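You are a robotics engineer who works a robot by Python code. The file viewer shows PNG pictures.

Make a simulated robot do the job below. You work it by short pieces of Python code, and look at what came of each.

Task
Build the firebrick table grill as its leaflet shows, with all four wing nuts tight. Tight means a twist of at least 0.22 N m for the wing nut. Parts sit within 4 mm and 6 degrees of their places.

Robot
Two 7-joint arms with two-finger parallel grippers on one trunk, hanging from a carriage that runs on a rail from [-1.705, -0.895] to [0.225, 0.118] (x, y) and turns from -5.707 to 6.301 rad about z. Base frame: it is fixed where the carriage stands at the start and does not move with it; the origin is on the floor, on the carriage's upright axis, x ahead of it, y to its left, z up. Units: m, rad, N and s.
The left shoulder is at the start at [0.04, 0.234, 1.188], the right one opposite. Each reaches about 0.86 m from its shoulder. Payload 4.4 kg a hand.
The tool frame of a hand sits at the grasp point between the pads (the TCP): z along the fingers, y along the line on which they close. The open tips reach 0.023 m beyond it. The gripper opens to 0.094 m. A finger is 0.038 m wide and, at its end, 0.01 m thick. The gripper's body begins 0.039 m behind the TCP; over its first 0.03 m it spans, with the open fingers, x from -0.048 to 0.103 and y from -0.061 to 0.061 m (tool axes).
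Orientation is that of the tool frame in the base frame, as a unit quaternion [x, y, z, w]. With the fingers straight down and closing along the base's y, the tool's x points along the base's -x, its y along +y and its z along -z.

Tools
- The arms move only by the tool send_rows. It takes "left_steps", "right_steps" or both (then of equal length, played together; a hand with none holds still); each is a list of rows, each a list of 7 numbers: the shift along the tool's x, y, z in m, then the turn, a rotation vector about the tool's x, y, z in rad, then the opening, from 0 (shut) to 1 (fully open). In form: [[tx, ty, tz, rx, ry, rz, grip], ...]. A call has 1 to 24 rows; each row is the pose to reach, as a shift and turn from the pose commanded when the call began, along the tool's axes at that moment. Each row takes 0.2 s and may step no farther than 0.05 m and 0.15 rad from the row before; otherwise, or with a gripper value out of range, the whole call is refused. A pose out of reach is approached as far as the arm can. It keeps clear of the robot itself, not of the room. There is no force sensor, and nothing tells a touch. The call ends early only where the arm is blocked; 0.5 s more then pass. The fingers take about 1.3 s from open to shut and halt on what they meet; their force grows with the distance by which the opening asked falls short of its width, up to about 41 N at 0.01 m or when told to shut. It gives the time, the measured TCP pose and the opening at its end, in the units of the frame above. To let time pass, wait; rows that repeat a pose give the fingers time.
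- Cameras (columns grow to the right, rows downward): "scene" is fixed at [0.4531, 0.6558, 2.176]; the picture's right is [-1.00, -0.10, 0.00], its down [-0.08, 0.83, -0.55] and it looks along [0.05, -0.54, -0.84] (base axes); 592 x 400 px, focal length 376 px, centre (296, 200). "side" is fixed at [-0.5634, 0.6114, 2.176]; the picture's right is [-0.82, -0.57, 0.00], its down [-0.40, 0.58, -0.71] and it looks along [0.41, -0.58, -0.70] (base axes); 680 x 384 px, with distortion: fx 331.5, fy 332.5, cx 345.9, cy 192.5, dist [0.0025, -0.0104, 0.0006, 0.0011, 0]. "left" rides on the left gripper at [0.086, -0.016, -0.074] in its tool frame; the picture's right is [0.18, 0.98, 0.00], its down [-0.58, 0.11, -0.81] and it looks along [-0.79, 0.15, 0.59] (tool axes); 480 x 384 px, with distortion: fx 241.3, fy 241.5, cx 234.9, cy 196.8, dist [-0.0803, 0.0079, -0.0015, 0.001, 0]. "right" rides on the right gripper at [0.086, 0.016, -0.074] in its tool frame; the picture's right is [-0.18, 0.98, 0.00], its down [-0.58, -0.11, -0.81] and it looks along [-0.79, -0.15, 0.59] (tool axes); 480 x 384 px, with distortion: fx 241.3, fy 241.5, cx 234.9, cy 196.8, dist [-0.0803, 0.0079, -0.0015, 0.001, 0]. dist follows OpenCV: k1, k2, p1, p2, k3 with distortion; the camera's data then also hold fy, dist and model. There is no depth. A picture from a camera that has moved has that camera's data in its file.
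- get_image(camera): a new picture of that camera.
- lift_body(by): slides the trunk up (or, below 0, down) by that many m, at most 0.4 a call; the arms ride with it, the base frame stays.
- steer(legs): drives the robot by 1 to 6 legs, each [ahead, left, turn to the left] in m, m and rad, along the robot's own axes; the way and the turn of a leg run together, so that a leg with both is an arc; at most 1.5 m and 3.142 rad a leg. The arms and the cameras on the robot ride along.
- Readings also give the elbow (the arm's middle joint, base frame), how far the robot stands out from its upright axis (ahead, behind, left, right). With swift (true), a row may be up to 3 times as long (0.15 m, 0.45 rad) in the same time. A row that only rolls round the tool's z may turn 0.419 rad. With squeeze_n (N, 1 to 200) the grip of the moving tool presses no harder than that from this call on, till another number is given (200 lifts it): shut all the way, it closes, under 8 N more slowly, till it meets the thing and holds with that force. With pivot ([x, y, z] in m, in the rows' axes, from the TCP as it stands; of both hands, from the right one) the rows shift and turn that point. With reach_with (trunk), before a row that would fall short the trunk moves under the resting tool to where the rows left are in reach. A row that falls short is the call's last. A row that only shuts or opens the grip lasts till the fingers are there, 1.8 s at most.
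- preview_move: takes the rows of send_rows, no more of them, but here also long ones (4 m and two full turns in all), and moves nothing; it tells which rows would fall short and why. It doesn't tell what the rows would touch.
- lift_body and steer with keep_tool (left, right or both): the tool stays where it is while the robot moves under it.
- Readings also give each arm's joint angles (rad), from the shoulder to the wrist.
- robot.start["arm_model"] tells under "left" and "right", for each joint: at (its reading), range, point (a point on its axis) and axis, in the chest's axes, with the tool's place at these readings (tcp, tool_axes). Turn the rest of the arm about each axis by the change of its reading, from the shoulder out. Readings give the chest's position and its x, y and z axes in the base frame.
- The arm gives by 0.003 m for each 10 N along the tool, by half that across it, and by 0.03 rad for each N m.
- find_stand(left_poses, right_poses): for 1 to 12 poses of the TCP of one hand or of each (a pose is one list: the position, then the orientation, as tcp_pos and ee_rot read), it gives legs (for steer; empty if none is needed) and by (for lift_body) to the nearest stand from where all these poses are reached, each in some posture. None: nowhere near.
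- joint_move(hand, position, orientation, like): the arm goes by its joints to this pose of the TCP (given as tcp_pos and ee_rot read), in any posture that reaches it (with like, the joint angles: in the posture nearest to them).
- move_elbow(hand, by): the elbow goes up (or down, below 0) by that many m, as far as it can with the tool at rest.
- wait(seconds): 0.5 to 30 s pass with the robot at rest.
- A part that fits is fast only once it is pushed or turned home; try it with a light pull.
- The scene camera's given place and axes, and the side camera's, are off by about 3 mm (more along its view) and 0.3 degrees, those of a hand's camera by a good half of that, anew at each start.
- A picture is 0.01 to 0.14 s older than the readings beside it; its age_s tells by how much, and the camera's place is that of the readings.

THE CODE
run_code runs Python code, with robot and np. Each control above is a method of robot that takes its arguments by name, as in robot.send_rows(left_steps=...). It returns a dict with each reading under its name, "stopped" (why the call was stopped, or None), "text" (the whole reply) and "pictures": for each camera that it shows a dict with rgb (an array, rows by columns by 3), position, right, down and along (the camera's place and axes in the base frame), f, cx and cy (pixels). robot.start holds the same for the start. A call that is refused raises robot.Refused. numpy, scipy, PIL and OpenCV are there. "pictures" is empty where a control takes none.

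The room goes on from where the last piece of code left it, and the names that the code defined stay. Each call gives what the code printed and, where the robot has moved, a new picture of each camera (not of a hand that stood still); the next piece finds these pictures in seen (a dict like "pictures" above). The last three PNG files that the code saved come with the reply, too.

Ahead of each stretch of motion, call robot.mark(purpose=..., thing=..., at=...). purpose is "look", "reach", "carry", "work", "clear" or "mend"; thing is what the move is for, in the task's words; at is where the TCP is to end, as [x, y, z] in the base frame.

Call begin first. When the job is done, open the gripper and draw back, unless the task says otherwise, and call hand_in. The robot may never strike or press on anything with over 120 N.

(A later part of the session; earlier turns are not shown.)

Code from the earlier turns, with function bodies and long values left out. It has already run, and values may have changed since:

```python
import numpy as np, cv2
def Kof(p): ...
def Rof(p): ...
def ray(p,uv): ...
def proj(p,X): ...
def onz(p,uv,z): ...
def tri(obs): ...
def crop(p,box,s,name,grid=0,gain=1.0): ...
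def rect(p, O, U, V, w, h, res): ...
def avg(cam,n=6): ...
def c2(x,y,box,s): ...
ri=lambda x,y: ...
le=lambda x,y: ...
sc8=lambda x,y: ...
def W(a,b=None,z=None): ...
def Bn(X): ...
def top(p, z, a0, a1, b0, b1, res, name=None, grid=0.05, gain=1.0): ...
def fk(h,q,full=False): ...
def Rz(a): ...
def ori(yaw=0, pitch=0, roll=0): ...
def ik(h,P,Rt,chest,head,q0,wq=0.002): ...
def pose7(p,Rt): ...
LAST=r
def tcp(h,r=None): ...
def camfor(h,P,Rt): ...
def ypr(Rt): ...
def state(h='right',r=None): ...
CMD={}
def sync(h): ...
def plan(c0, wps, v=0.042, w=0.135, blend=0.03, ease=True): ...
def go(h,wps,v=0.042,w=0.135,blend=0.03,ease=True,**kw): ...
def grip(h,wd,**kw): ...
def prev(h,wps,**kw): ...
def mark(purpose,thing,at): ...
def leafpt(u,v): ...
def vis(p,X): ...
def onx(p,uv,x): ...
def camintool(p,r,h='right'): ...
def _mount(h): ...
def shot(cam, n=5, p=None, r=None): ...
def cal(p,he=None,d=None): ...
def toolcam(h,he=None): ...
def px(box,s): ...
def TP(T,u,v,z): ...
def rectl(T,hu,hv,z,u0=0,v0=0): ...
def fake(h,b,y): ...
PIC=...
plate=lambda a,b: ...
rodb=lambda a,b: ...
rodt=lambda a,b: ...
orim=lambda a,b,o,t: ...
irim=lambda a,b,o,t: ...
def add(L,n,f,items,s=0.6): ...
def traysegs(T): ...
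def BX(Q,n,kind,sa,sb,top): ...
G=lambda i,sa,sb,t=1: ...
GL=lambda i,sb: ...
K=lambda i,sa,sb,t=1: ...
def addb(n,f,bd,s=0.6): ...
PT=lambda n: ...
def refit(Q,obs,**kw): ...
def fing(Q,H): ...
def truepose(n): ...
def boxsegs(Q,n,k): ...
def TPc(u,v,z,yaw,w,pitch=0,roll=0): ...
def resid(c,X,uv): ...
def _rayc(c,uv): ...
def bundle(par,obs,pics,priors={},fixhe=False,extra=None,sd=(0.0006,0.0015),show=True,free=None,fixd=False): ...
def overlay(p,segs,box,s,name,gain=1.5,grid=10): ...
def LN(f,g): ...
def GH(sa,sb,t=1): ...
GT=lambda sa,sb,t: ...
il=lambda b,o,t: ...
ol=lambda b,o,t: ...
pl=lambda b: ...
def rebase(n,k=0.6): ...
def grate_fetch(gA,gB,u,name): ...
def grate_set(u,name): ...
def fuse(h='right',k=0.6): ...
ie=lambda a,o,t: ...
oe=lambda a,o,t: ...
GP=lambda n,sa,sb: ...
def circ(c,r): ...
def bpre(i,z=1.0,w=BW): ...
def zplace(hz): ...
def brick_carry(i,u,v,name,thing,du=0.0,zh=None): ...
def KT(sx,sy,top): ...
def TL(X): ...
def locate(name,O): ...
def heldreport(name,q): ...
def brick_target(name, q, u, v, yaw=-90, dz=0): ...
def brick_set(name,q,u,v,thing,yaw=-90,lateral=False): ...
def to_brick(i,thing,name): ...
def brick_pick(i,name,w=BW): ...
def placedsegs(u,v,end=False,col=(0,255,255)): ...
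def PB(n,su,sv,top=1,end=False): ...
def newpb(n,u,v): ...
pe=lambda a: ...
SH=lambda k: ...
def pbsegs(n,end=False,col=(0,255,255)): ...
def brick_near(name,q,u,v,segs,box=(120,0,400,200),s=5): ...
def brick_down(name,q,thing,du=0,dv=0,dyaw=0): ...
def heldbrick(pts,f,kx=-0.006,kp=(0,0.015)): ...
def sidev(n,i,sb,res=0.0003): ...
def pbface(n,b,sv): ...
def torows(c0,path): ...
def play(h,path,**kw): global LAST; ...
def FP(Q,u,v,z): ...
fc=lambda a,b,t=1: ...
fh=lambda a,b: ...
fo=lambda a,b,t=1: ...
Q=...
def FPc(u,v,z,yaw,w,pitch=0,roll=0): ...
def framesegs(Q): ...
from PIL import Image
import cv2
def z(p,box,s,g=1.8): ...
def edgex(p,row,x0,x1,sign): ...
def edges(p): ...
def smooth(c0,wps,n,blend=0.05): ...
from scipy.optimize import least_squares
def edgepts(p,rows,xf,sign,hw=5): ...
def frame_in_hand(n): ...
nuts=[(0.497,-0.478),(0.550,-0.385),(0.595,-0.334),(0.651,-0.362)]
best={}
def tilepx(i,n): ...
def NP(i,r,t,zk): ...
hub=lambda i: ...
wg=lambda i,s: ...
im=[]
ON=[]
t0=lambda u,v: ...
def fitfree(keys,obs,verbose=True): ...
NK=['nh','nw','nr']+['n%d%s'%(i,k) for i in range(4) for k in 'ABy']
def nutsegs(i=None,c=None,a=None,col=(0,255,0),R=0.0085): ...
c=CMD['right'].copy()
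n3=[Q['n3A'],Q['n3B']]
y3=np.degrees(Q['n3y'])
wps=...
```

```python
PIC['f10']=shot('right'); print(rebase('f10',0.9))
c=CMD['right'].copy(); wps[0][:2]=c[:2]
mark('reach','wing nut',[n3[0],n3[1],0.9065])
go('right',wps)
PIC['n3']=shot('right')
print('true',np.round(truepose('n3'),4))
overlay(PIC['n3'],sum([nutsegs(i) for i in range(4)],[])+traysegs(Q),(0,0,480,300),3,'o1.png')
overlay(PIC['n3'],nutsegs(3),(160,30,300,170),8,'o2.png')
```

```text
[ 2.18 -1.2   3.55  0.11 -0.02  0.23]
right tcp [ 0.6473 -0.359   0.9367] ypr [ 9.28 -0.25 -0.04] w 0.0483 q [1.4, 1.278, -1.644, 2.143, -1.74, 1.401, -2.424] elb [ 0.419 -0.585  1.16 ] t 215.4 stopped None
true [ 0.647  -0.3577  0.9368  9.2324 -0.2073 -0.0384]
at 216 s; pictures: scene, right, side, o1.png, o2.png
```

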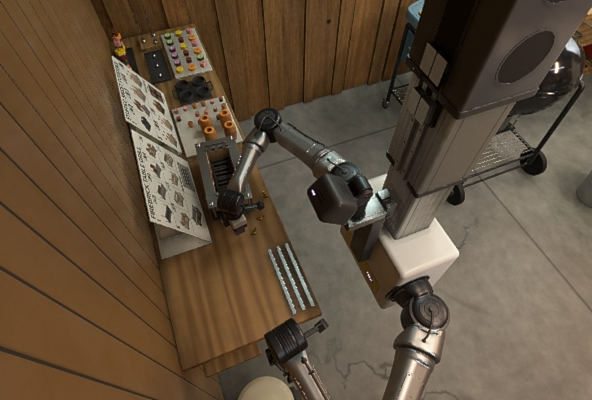

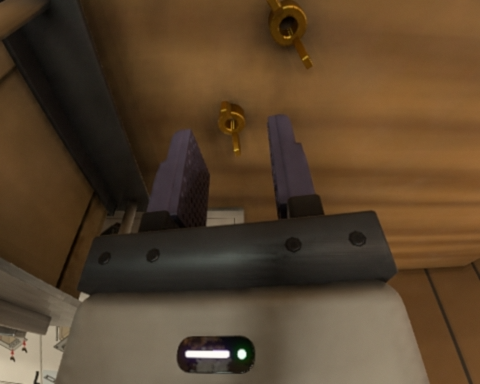

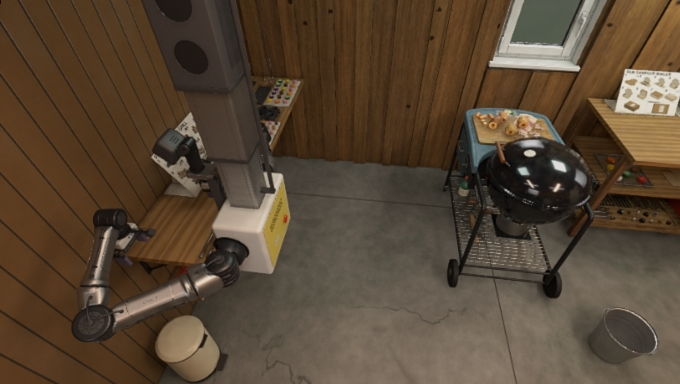

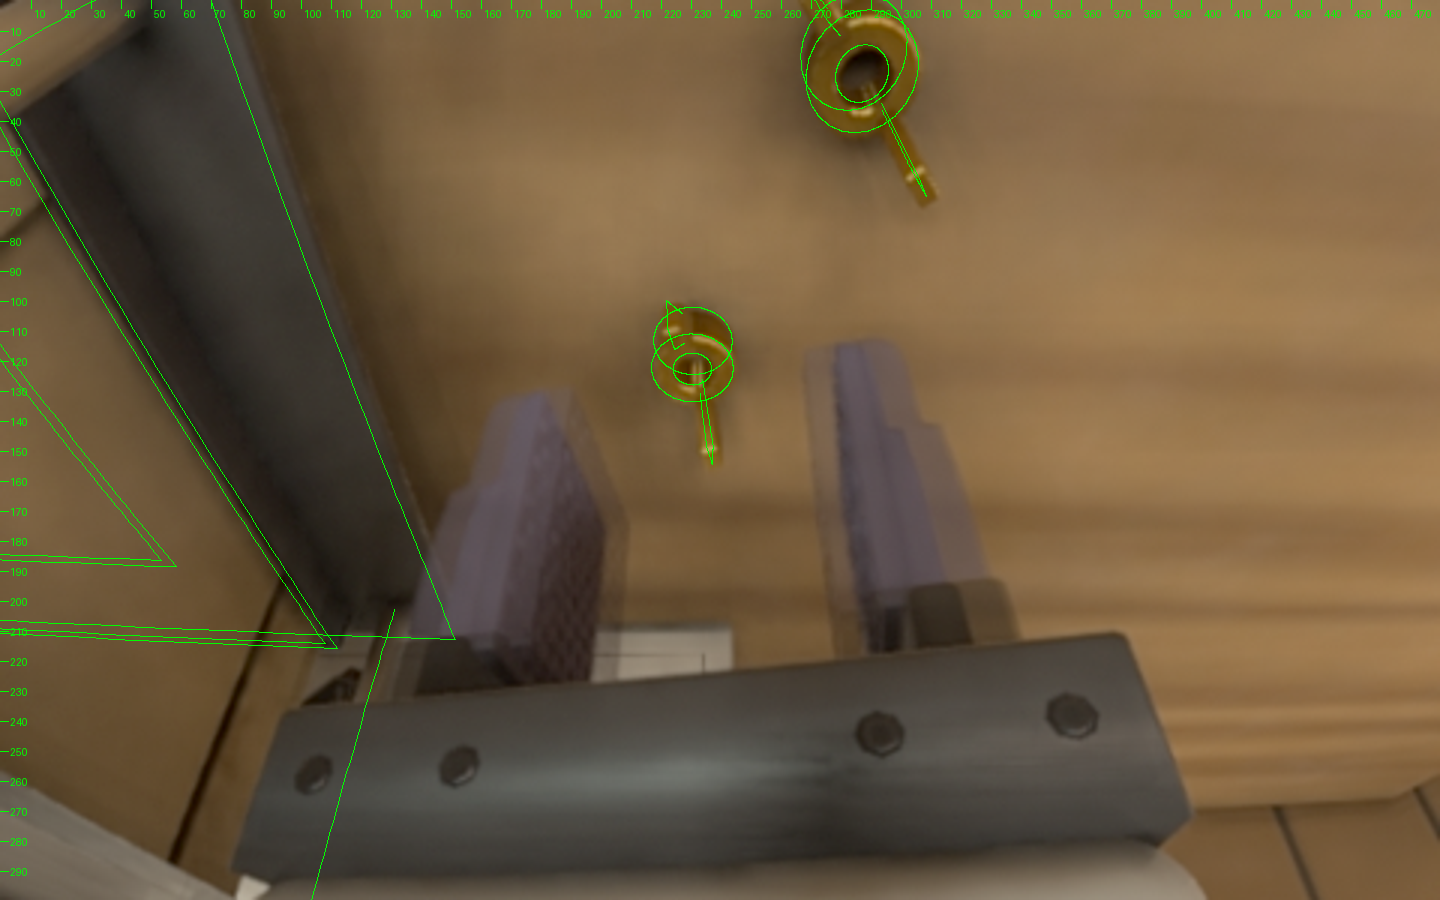

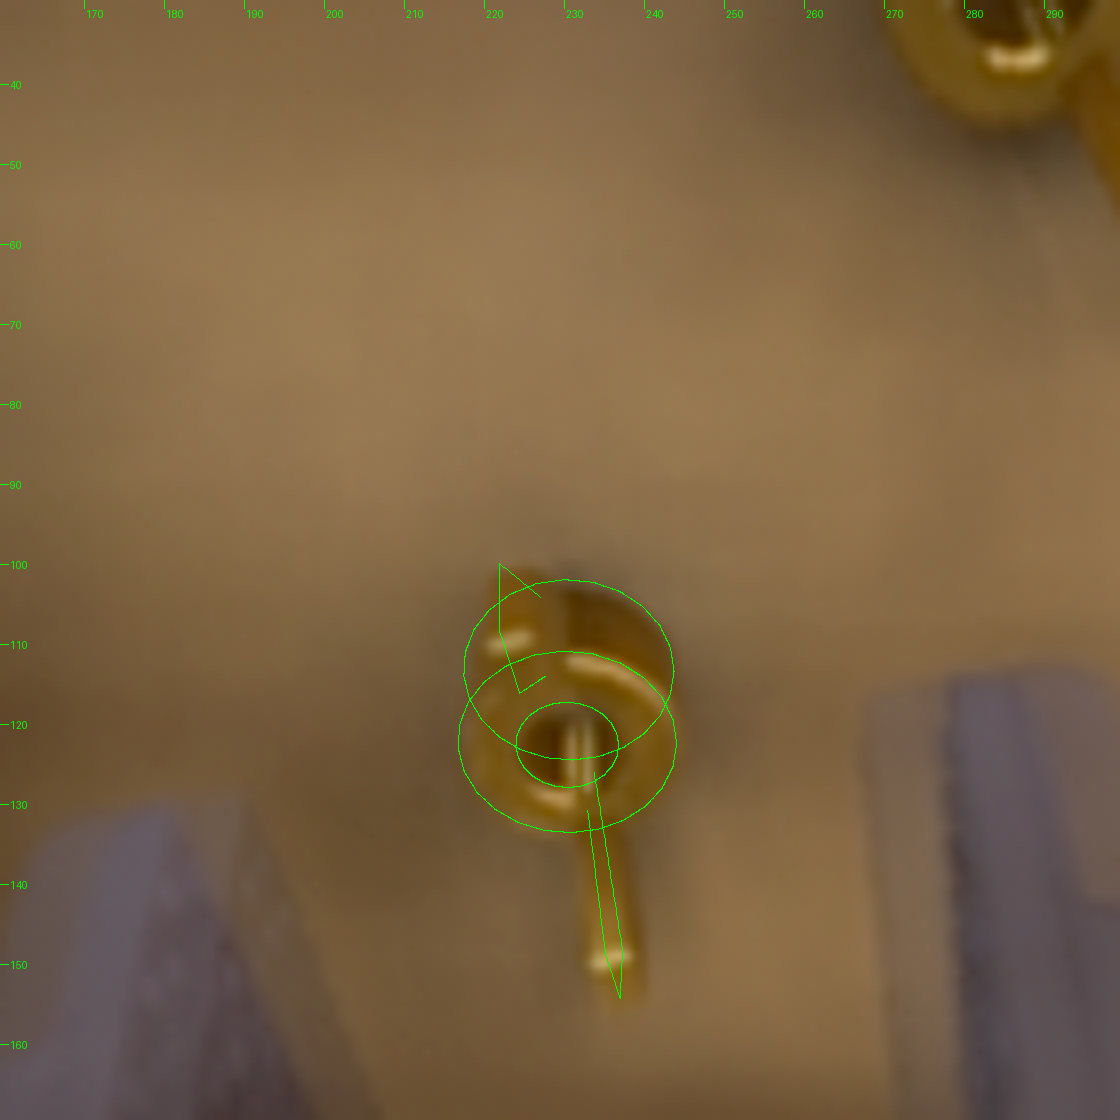

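```python
PIC['n3']=shot('right'); print(LAST['right_width'])
print(rebase('n3',0.7))
t=[Q['n3A']+0.0004,Q['n3B']+0.0003,0.9062,y3-1,0,0,0.034]
go('right',[t],v=0.015)
grip('right',0.0,squeeze_n=22)
PIC['n3g']=shot('right'); print('true',np.round(truepose('n3g'),4))
overlay(PIC['n3g'],nutsegs(3),(160,80,300,220),8,'o2.png')
```

```text
0.0483
[-0.94 -0.12 -0.15 -0.13 -0.21 -0.04]
right tcp [ 0.6484 -0.3597  0.9071] ypr [11.57  0.25 -0.33] w 0.0339 q [1.349, 1.26, -1.689, 2.11, -1.81, 1.325, -2.459] elb [ 0.427 -0.584  1.155] t 217.0 stopped None
right tcp [ 0.6485 -0.3599  0.907 ] ypr [11.57  0.25 -0.33] w 0.0161 q [1.349, 1.26, -1.689, 2.11, -1.812, 1.325, -2.461] elb [ 0.427 -0.584  1.155] t 218.7 stopped None
true [ 0.6484 -0.3587  0.9068 11.5542  0.2707 -0.2879]
at 219 s; pictures: scene, right, side, o2.png
```

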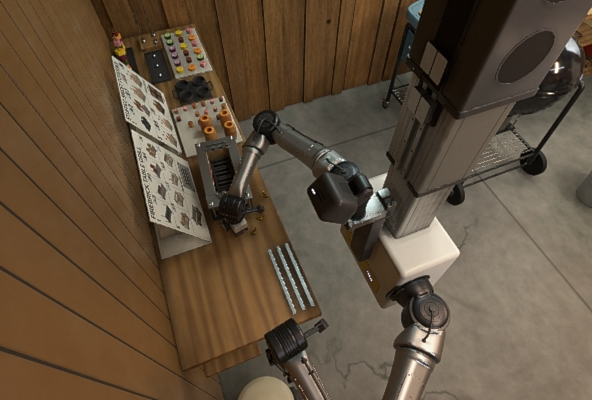

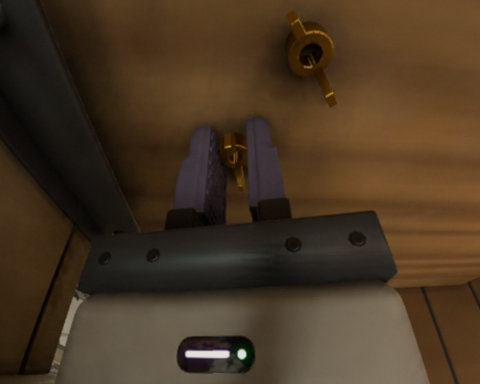

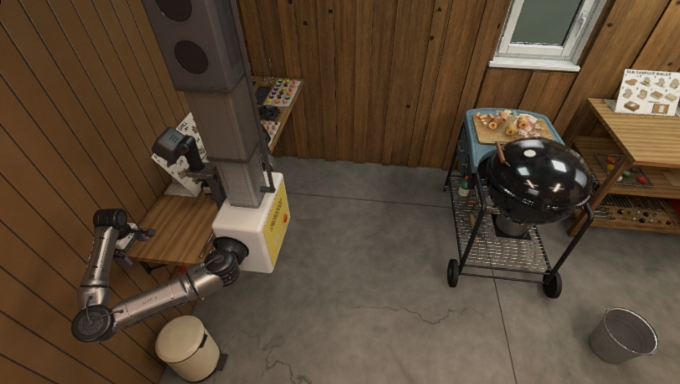

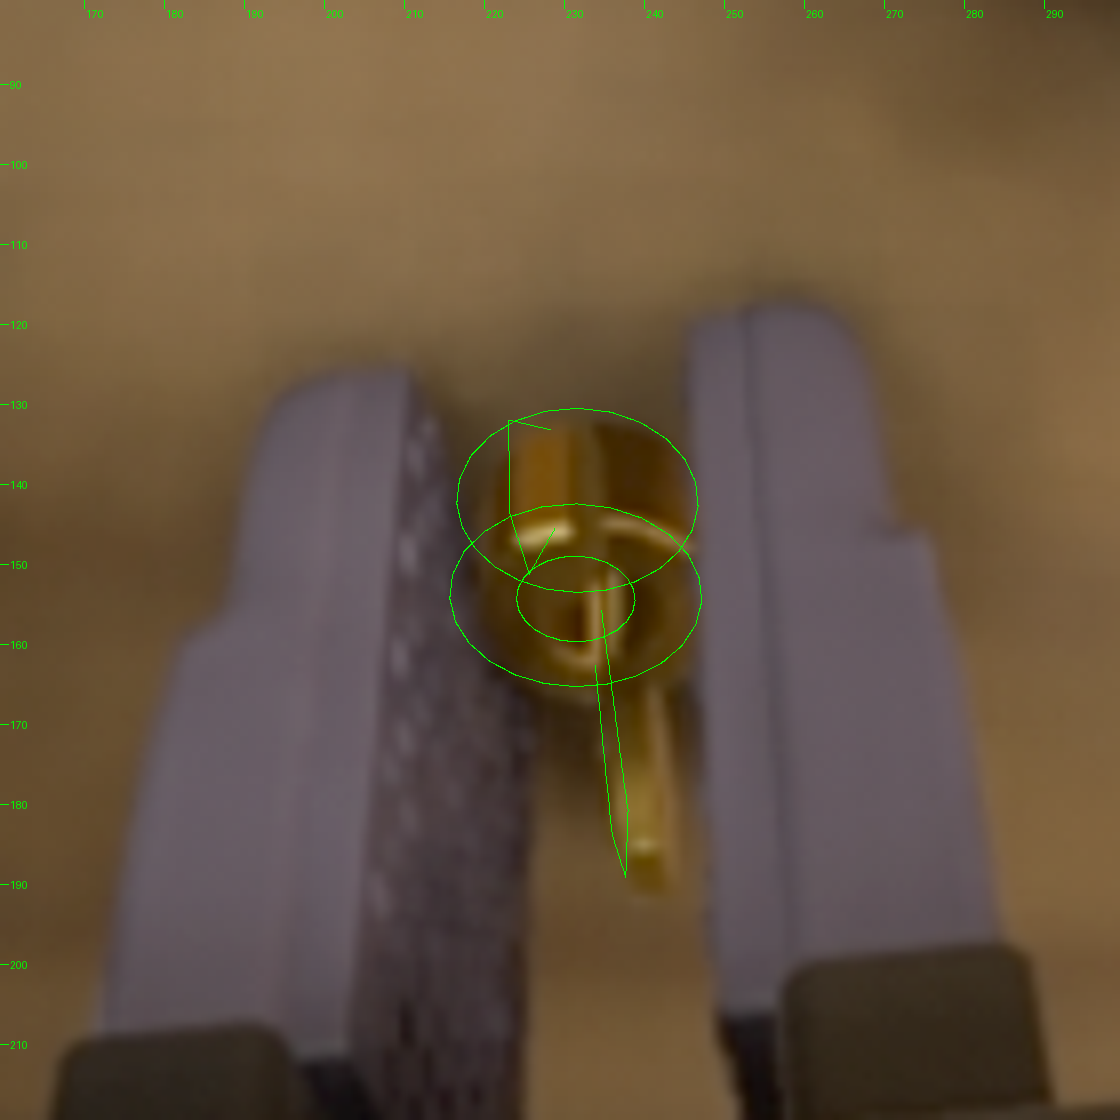

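```python
def zc(p,box,s,g=2.0):
    x0,y0,x1,y1=box
    t=cv2.resize(p['rgb'][y0:y1,x0:x1].astype(np.float32),None,fx=s,fy=s,interpolation=cv2.INTER_CUBIC)
    t=np.clip(255*(np.clip(t*g,0,255)/255)**0.9,0,255).astype(np.uint8)
    return t
a=np.hstack([zc(PIC['n3g'],(275,0,345,115),8),zc(PIC['n3'],(255,0,325,115),8),zc(PIC['n3'],(200,70,270,185),8)])
Image.fromarray(a).save('o1.png')
Image.fromarray(zc(PIC['n3g'],(205,120,265,200),12,2.6)).save('o2.png')
```

```text
at 219 s; pictures: o1.png, o2.png
```

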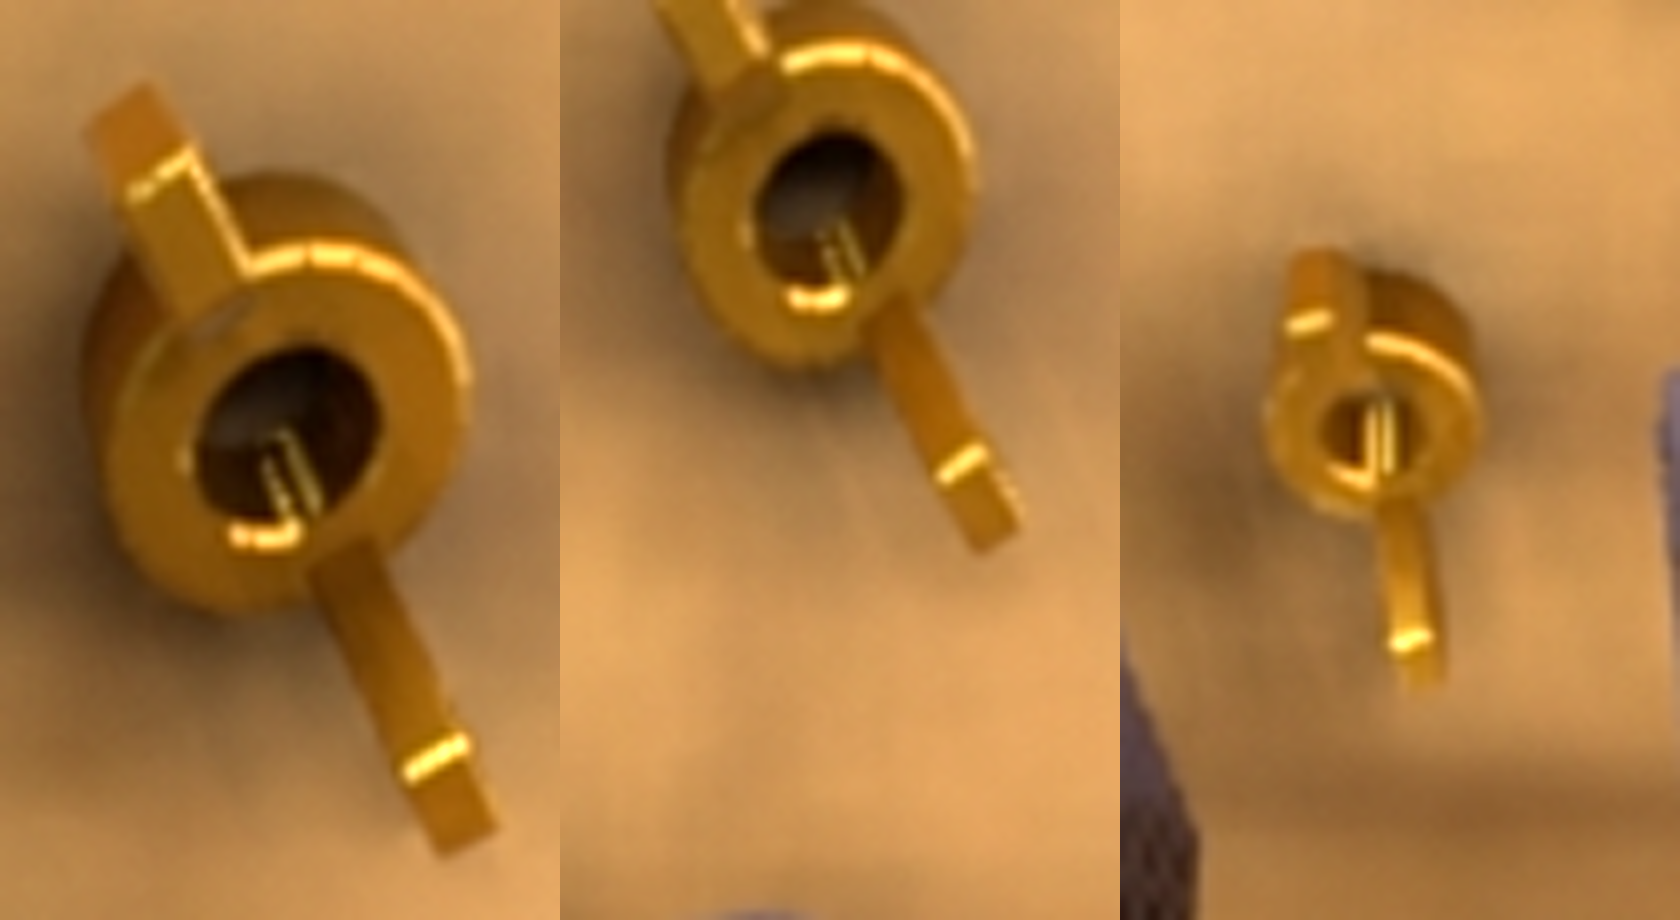

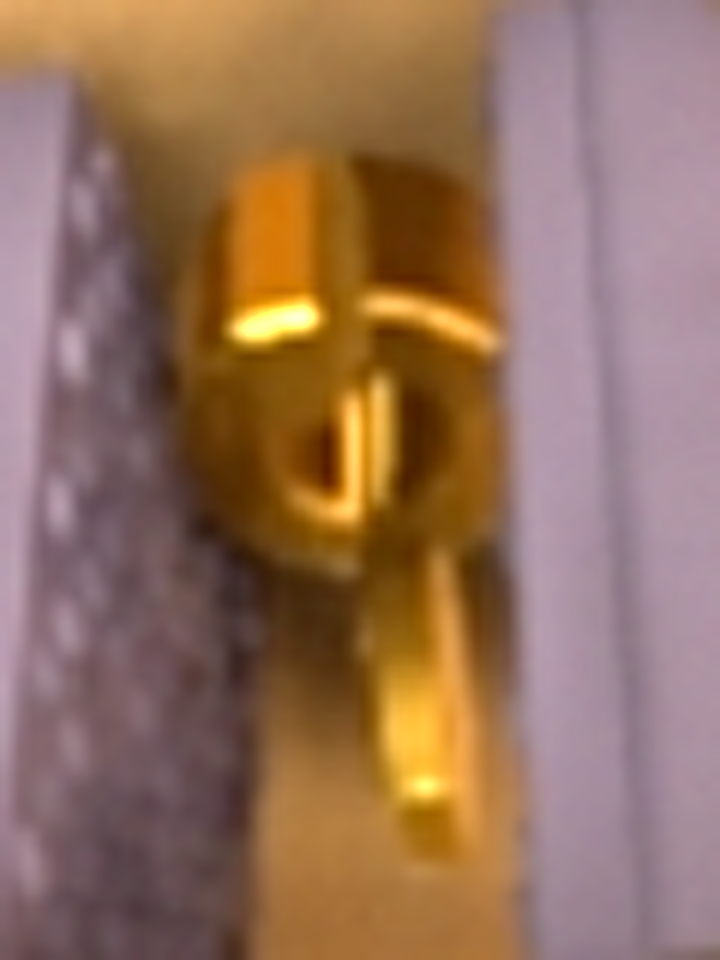

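```python
Q.update(nro=0.0172,nri=0.0128,n4A=Q['n3A'],n4B=Q['n3B'],n4y=Q['n3y'])
wo=lambda i,s:NP(i,('+' if s>0 else '-')+'nro',0,'nw'); wi=lambda i,s:NP(i,('+' if s>0 else '-')+'nri',0,'nw')
ON2=[]
add(ON2,'n3g',px((275,0),8),[(hub(2),(288,435)),(wo(2,-1),(162,173)),(wi(2,1),(437,758)),(wo(2,1),(470,843))],0.5)
add(ON2,'n3',px((255,0),8),[(hub(2),(270,212)),(wi(2,1),(404,465)),(wo(2,1),(442,543))],0.5)
add(ON2,'n3',px((200,70),8),[(hub(3),(251,432)),(wo(3,-1),(190,323)),(wi(3,1),(291,640)),(wo(3,1),(304,688))],0.5)
add(ON2,'n3g',px((205,120),12),[(hub(4),(355,445)),(wo(4,-1),(275,320)),(wi(4,1),(425,787)),(wo(4,1),(437,862))],0.5)
NK2=NK+['nro','nri','n4A','n4B','n4y']
fitfree(NK2,ON+ON2)
def tooluv(p,xy,ztool):
    c=cal(p); Pc,Rc=c['Pc'],c['Rc']
    und=cv2.undistortPoints(np.array([[xy]],float),np.array([[p['f'],0,p['cx']],[0,p['fy'],p['cy']],[0,0,1]]),np.array(p['dist']))[0,0]
    d=Rc.T@(und[0]*np.array(c['right'])+und[1]*np.array(c['down'])+np.array(c['along'])); o=Rc.T@(np.array(c['position'])-Pc)
    return o+(ztool-o[2])/d[2]*d
c=cal(PIC['n3g']); base=np.array([Q['n4A'],Q['n4B'],Q['zt']])
print('nut base in tool',np.round(1000*c['Rc'].T@(W(base)-c['Pc']),2), 'wing angle',np.degrees(Q['n4y']))
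f=px((275,0),8); print('hub dia',np.linalg.norm(onz(c,f(103,465),Q['zt']+Q['nh'])-onz(c,f(473,390),Q['zt']+Q['nh'])),'hole',np.linalg.norm(onz(c,f(195,455),Q['zt']+Q['nh'])-onz(c,f(383,415),Q['zt']+Q['nh'])),'wing t',np.linalg.norm(onz(c,f(403,778),Q['zt']+Q['nw'])-onz(c,f(470,738),Q['zt']+Q['nw'])))
```

```text
rms 1.19 max 3.57 k8c
{'nh': (0.0098, 0.0002), 'nw': (0.0205, 0.0002), 'nr': (0.0148, 0.0001), 'n0A': (0.4954, 0.0003), 'n0B': (-0.4772, 0.0002), 'n0y': (1.8957, 0.017), 'n1A': (0.5484, 0.0006), 'n1B': (-0.3851, 0.0006), 'n1y': (-0.0323, 0.0548), 'n2A': (0.5948, 0.0001), 'n2B': (-0.3316, 0.0001), 'n2y': (0.6357, 0.0051), 'n3A': (0.648, 0.0002), 'n3B': (-0.3604, 0.0001), 'n3y': (0.2125, 0.0085), 'nro': (0.0174, 0.0001), 'nri': (0.0122, 0.0002), 'n4A': (0.6489, 0.0003), 'n4B': (-0.3588, 0.0001), 'n4y': (0.2189, 0.0095)}
nut base in tool [-0.31 -0.04 28.01] wing angle 12.544822956593856
hub dia 0.016984257084217053 hole 0.008650443020212546 wing t 0.0033648823075827596
at 219 s; pictures: none, as the robot has not moved
```

```python
def Rb(yaw,pitch=0,roll=0):
    # tool axes in bench frame
    R=ori(yaw,pitch,roll); R=R.as_matrix() if hasattr(R,'as_matrix') else np.array(R)
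    return np.array([Bn(R[:,k])-Bn(np.zeros(3)) for k in range(3)]).T
print(np.round(Rb(0),3))
def nutpose(base,off,yaw,w,pitch=0,roll=0): return list(np.array(base)-Rb(yaw,pitch,roll)@np.array(off))+[yaw,pitch,roll,w]
OFF=np.array([-0.0003,0,0.028])
rod=rodt(1,1)(Q); print(rod)
print(rebase('n3g',0.6))
c=CMD['right'].copy()
hov=nutpose(rod+[0,0,0.007],OFF,14,0)
wps=[[c[0],c[1]+0.003,0.96,c[3],0,0,0],[0.655,-0.36,1.052,12,0,0,0],[hov[0]-0.004,hov[1]+0.006,1.062,14,0,0,0],hov]
mark('carry','wing nut',[rod[0],rod[1],rod[2]+0.028])
go('right',wps,blend=0.025)
PIC['m3']=shot('right'); print('true',np.round(truepose('m3'),4),np.round(hov,4)); print([l for l in LAST['text'].split('\n') if 'allow' in l])
def rodsegs(a,b): 
    t=rodt(a,b)(Q); return [(circ(t,0.003),(255,0,0)),(circ(t-[0,0,0.001],0.004),(255,0,0)),(circ(np.array([t[0],t[1],Q['z']+Q['bh']+Q['Ft']]),0.0052),(0,255,255))]
overlay(PIC['m3'],rodsegs(1,1),(180,70,300,210),8,'o2.png')
```

```text
[[-1. -0.  0.]
 [ 0.  1.  0.]
 [ 0.  0. -1.]]
[ 0.7087 -0.4423  1.0106]
[ 0.11  1.64  0.64  0.19  0.27 -0.29]
right tcp [ 0.7085 -0.4426  1.0465] ypr [13.89  0.01  0.36] w 0.016 q [1.585, 1.3, -1.534, 1.852, -1.548, 1.616, -2.833] elb [ 0.413 -0.588  1.195] t 220.5 stopped None
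true [ 0.7081 -0.442   1.0468 13.8513  0.0396  0.398 ] [ 0.7084 -0.4424  1.0456 14.      0.      0.      0.    ]
["right joints allow a turn about the tool's z of: [5.76, -0.175]"]
at 221 s; pictures: scene, right, side, o2.png
```

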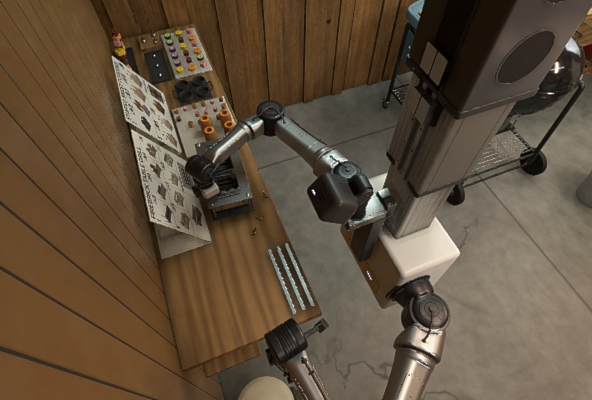

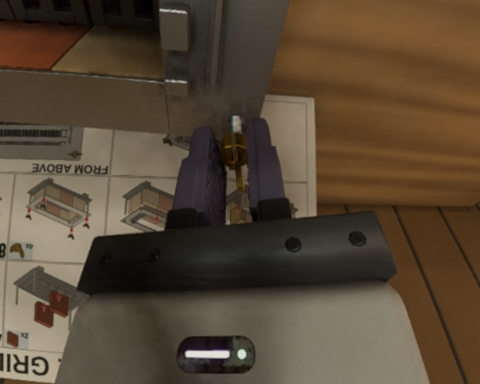

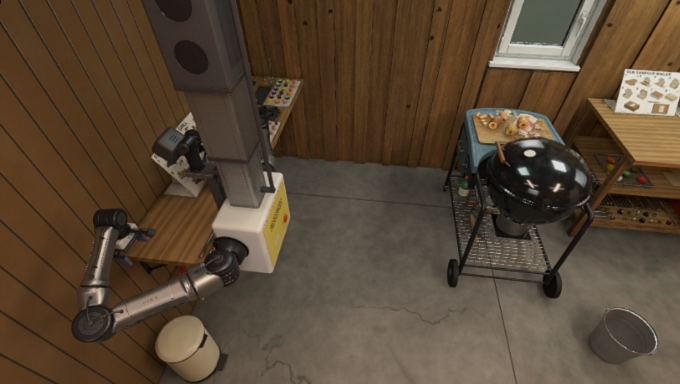

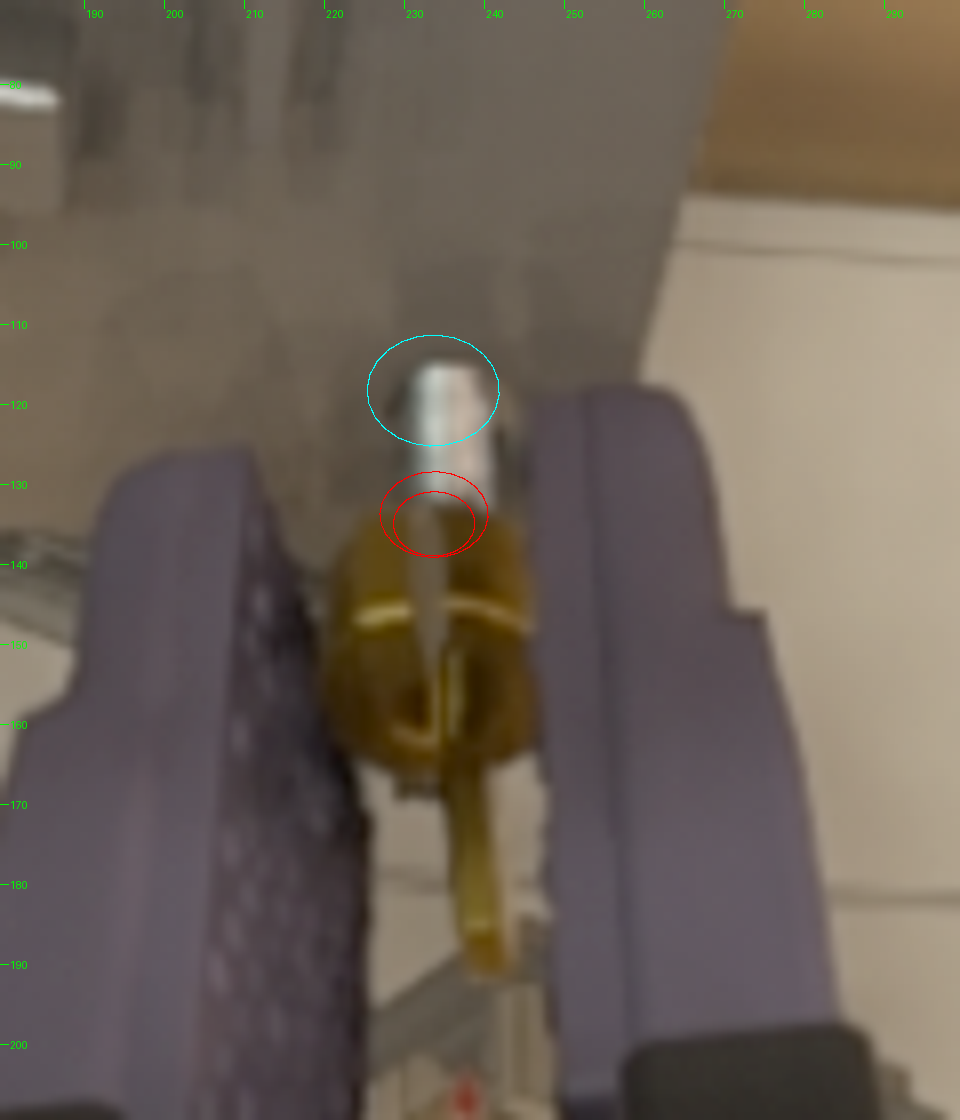

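```python
def zn(p,box,s,lo=2,hi=99.5,gam=0.8):
    x0,y0,x1,y1=box; t=p['rgb'][y0:y1,x0:x1].astype(np.float32); a,b=np.percentile(t,[lo,hi])
    t=cv2.resize(t,None,fx=s,fy=s,interpolation=cv2.INTER_CUBIC); return (255*np.clip((t-a)/(b-a),0,1)**gam).astype(np.uint8)
Image.fromarray(zn(PIC['m3'],(215,100,255,150),20)).save('o1.png')
def FT(u,v,z=0): return TP(Q,u,v,Q['z']+Q['bh']+Q['Ft']+z)
cc=[(1,1),(1,-1),(-1,-1),(-1,1),(1,1)]
ftsegs=[[FT(a*Q['Fu'],b*Q['Fv']) for a,b in cc],[FT(a*Q['Ou'],b*Q['Ov']) for a,b in cc]]
overlay(PIC['m3'],ftsegs,(100,0,320,160),6,'o2.png')
```

```text
at 221 s; pictures: o1.png, o2.png
```

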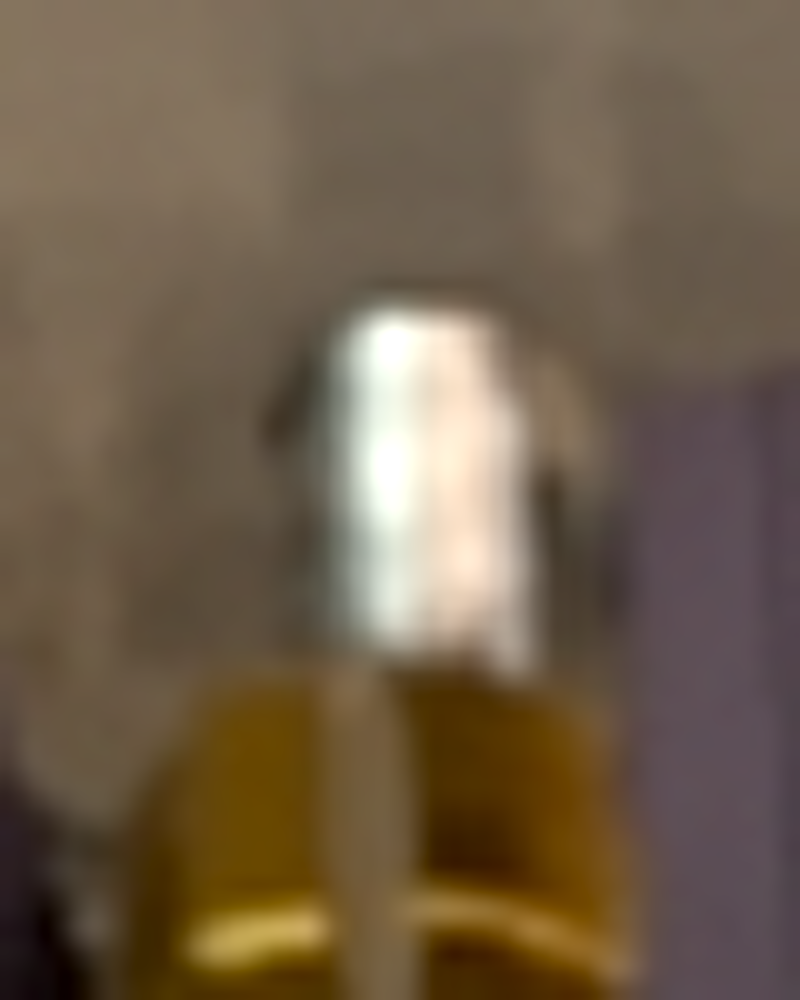

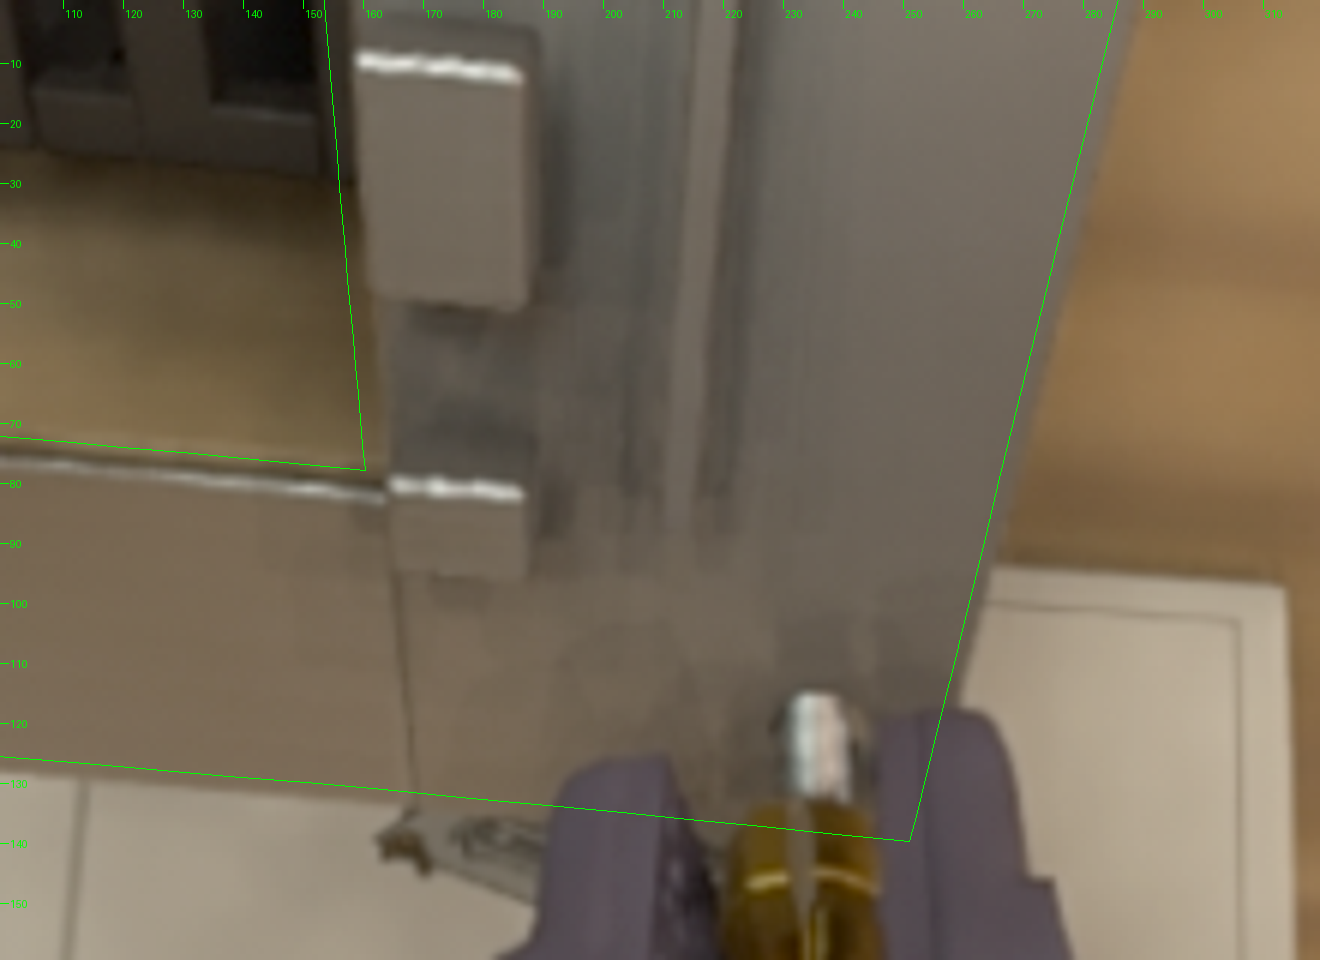

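```python
p=PIC['m3']; tp=truepose('m3')
for zt_ in (0.9947,0.9963):
    h=tooluv(p,(236.2,121.4),tp[2]-zt_); print(zt_,np.round(h*1000,2), np.round(tp[:3]+Rb(*tp[3:6])@h,4))
h=tooluv(p,(236.1,121.2),tp[2]-0.9963); rodm=tp[:3]+Rb(*tp[3:6])@h; rodm[2]=rod[2]; print('rod now',np.round(rodm,4),np.round((rodm-rod)*1000,2))
print(rebase('m3',1.0))
t1=nutpose(rodm+[0,0,0.002],OFF,14,0); t2=nutpose(rodm+[0,0,-0.003],OFF,14,0)
go('right',[t1,t2],v=0.003,blend=0.001)
PIC['m3a']=shot('right'); print('true',np.round(truepose('m3a'),4),np.round(t2,4))
Image.fromarray(np.hstack([zn(PIC[n],(205,100,265,200),10) for n in ('m3','m3a')])).save('o1.png')
```

```text
0.9947 [-2.91  0.25 52.13] [ 0.7108 -0.4407  0.9947]
0.9963 [-1.74  0.46 50.53] [ 0.7096 -0.4407  0.9963]
rod now [ 0.7094 -0.4408  1.0106] [0.71 1.53 0.  ]
[-0.38  0.46  1.18 -0.15  0.04  0.4 ]
right tcp [ 0.7101 -0.4415  1.035 ] ypr [13.78 -0.01 -0.36] w 0.016 q [1.566, 1.293, -1.543, 1.852, -1.573, 1.593, -2.827] elb [ 0.419 -0.586  1.19 ] t 221.7 stopped None
true [ 0.7093 -0.4409  1.0354 13.8295  0.0269 -0.3454] [ 0.7092 -0.4409  1.0356 14.      0.      0.      0.    ]
at 222 s; pictures: scene, right, side, o1.png
```

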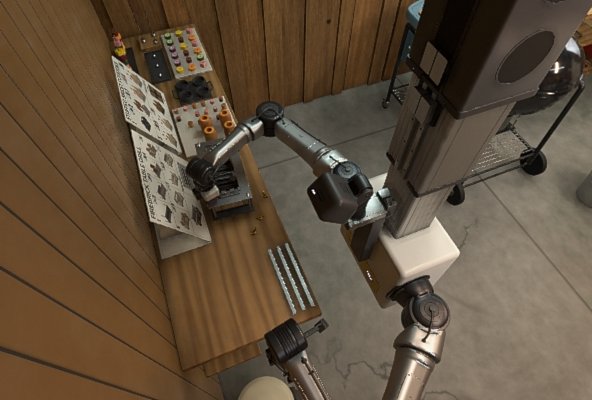

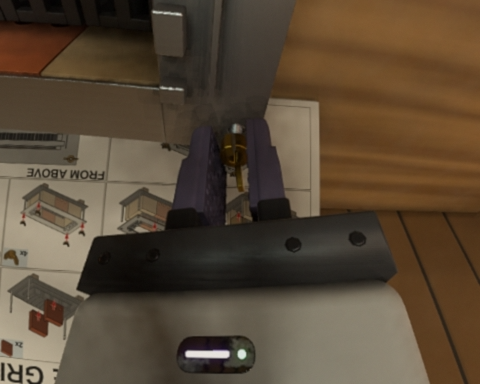

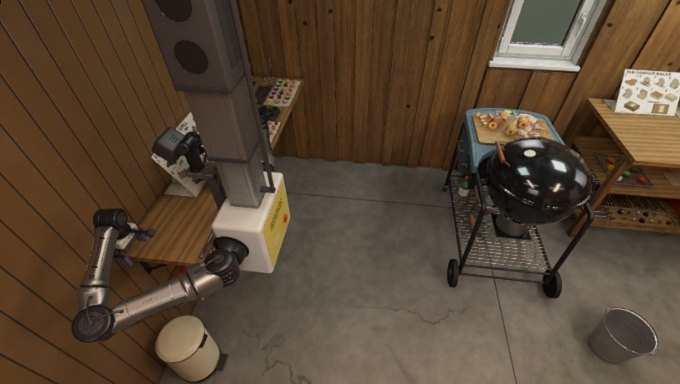

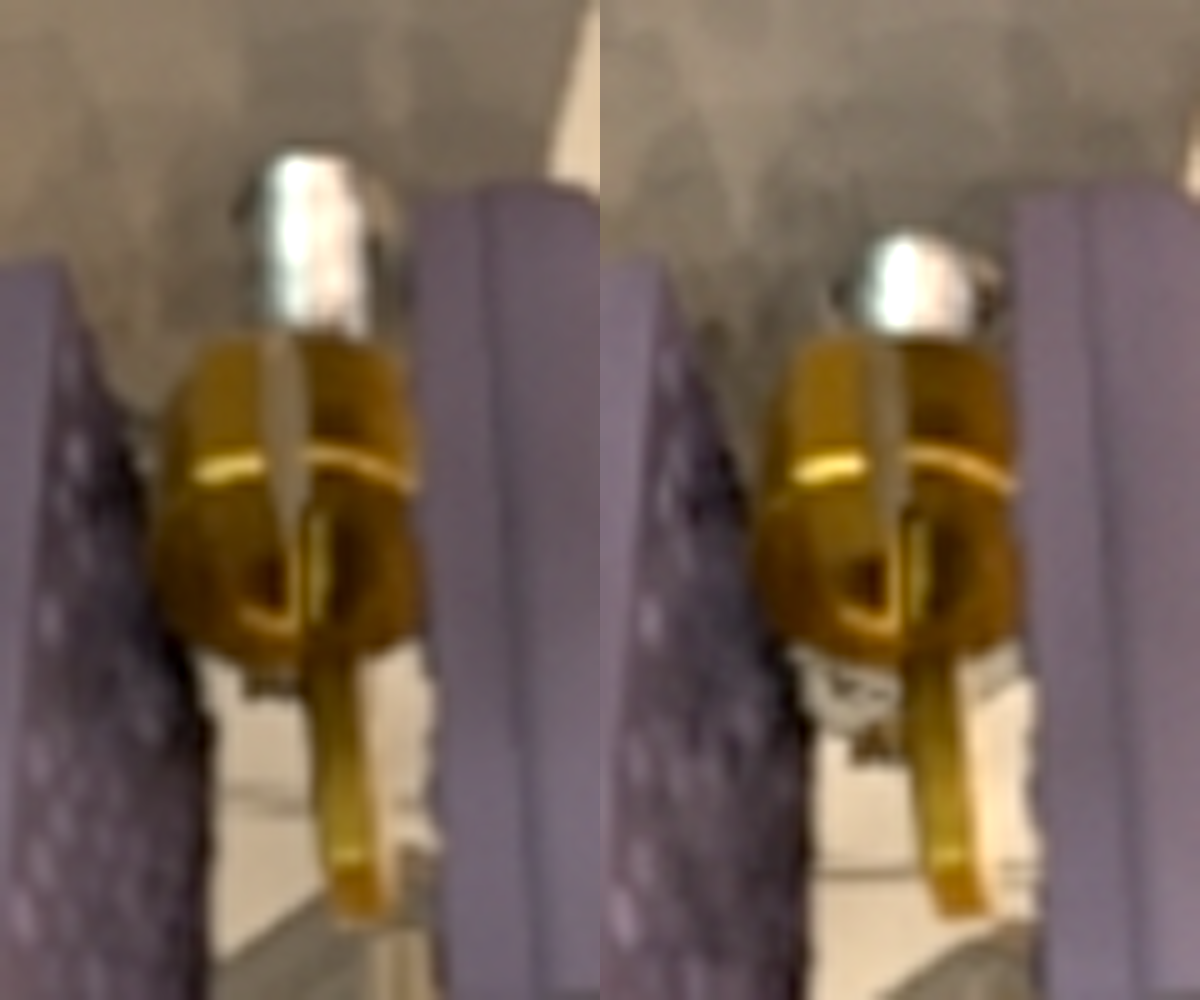

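```python
mark('work','wing nut',nutpose(rodm+[0,0,-0.013],OFF,14,0)[:3])
t2=nutpose(rodm+[0,0,-0.006],OFF,14,0)
go('right',[t2],v=0.003,blend=0.001)
PIC['m3b']=shot('right'); print('true',np.round(truepose('m3b'),4),np.round(t2,4))
Image.fromarray(np.hstack([zn(PIC[n],(205,100,265,200),10) for n in ('m3a','m3b')])).save('o1.png')
```

```text
right tcp [ 0.71   -0.4419  1.0311] ypr [13.89  0.13 -0.3 ] w 0.016 q [1.559, 1.293, -1.545, 1.85, -1.574, 1.587, -2.829] elb [ 0.419 -0.587  1.19 ] t 222.5 stopped None
true [ 0.7093 -0.4415  1.032  13.9167  0.0565 -0.3009] [ 0.7092 -0.4409  1.0326 14.      0.      0.      0.    ]
at 223 s; pictures: scene, right, side, o1.png
```

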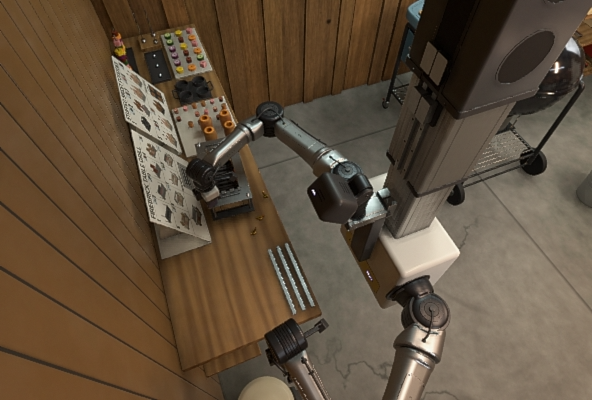

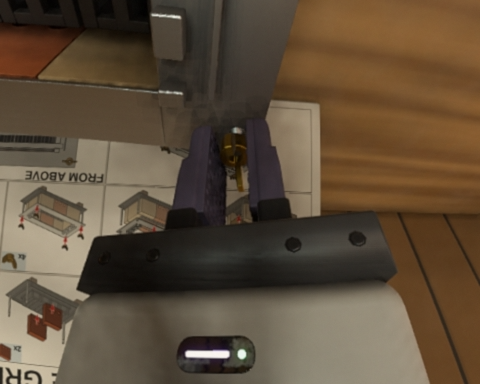

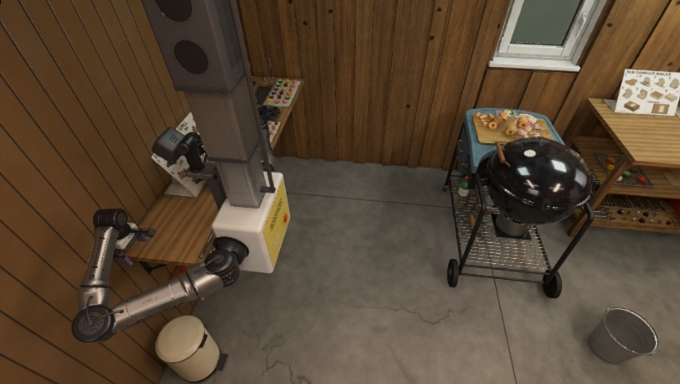

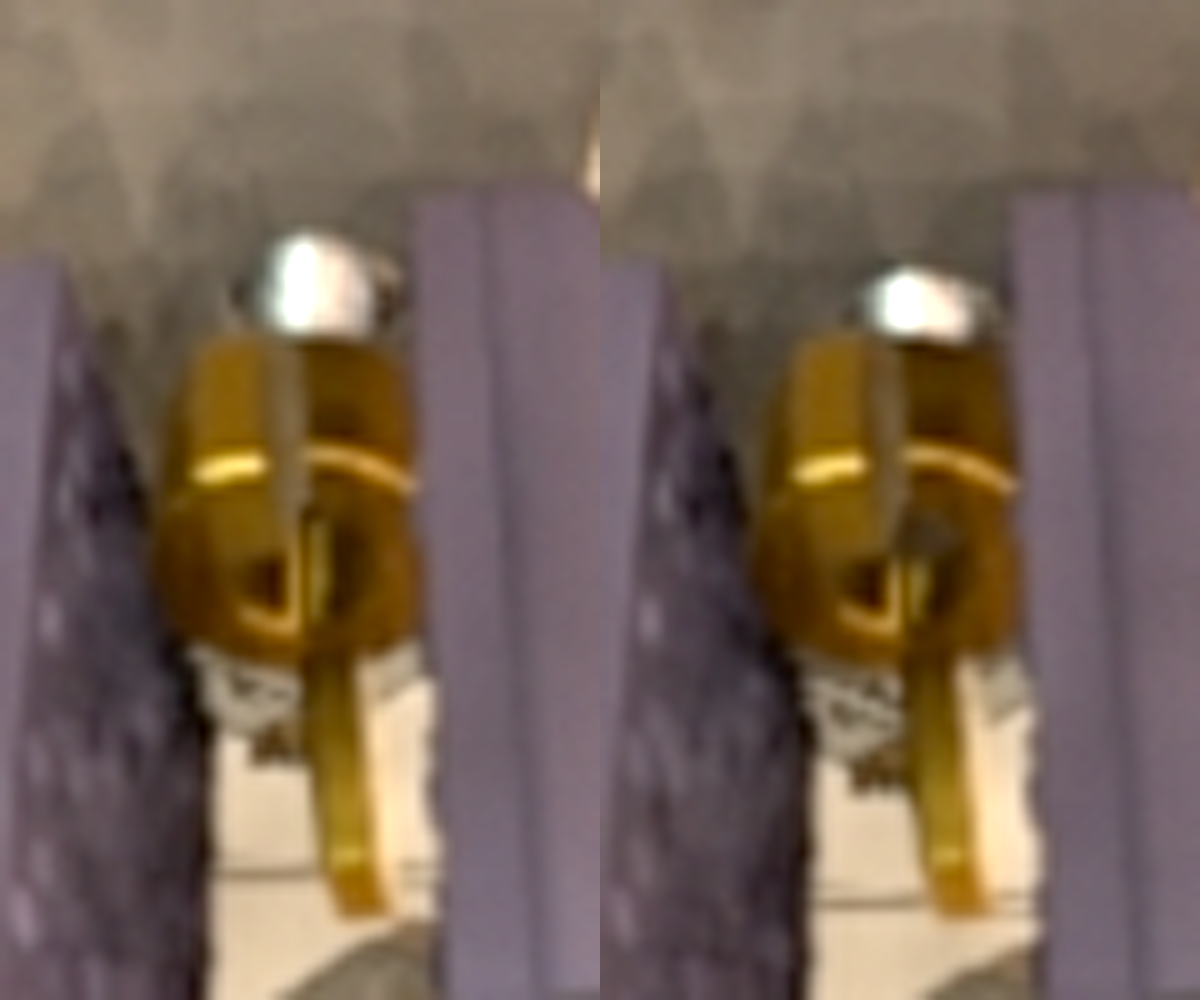

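```python
t2=nutpose(rodm+[0,0,-0.0098],OFF,14,0)
go('right',[t2],v=0.003,blend=0.001)
PIC['m3c']=shot('right'); print('true',np.round(truepose('m3c'),4),np.round(t2,4))
Image.fromarray(np.hstack([zn(PIC[n],(205,100,265,200),10) for n in ('m3b','m3c')])).save('o1.png')
```

```text
right tcp [ 0.7093 -0.4424  1.0303] ypr [13.89  0.24 -0.34] w 0.016 q [1.553, 1.295, -1.546, 1.854, -1.578, 1.58, -2.827] elb [ 0.416 -0.584  1.19 ] t 223.3 stopped None
true [ 0.709  -0.4415  1.0299 13.8583  0.2087 -0.2548] [ 0.7092 -0.4409  1.0288 14.      0.      0.      0.    ]
at 223 s; pictures: scene, side, o1.png
```

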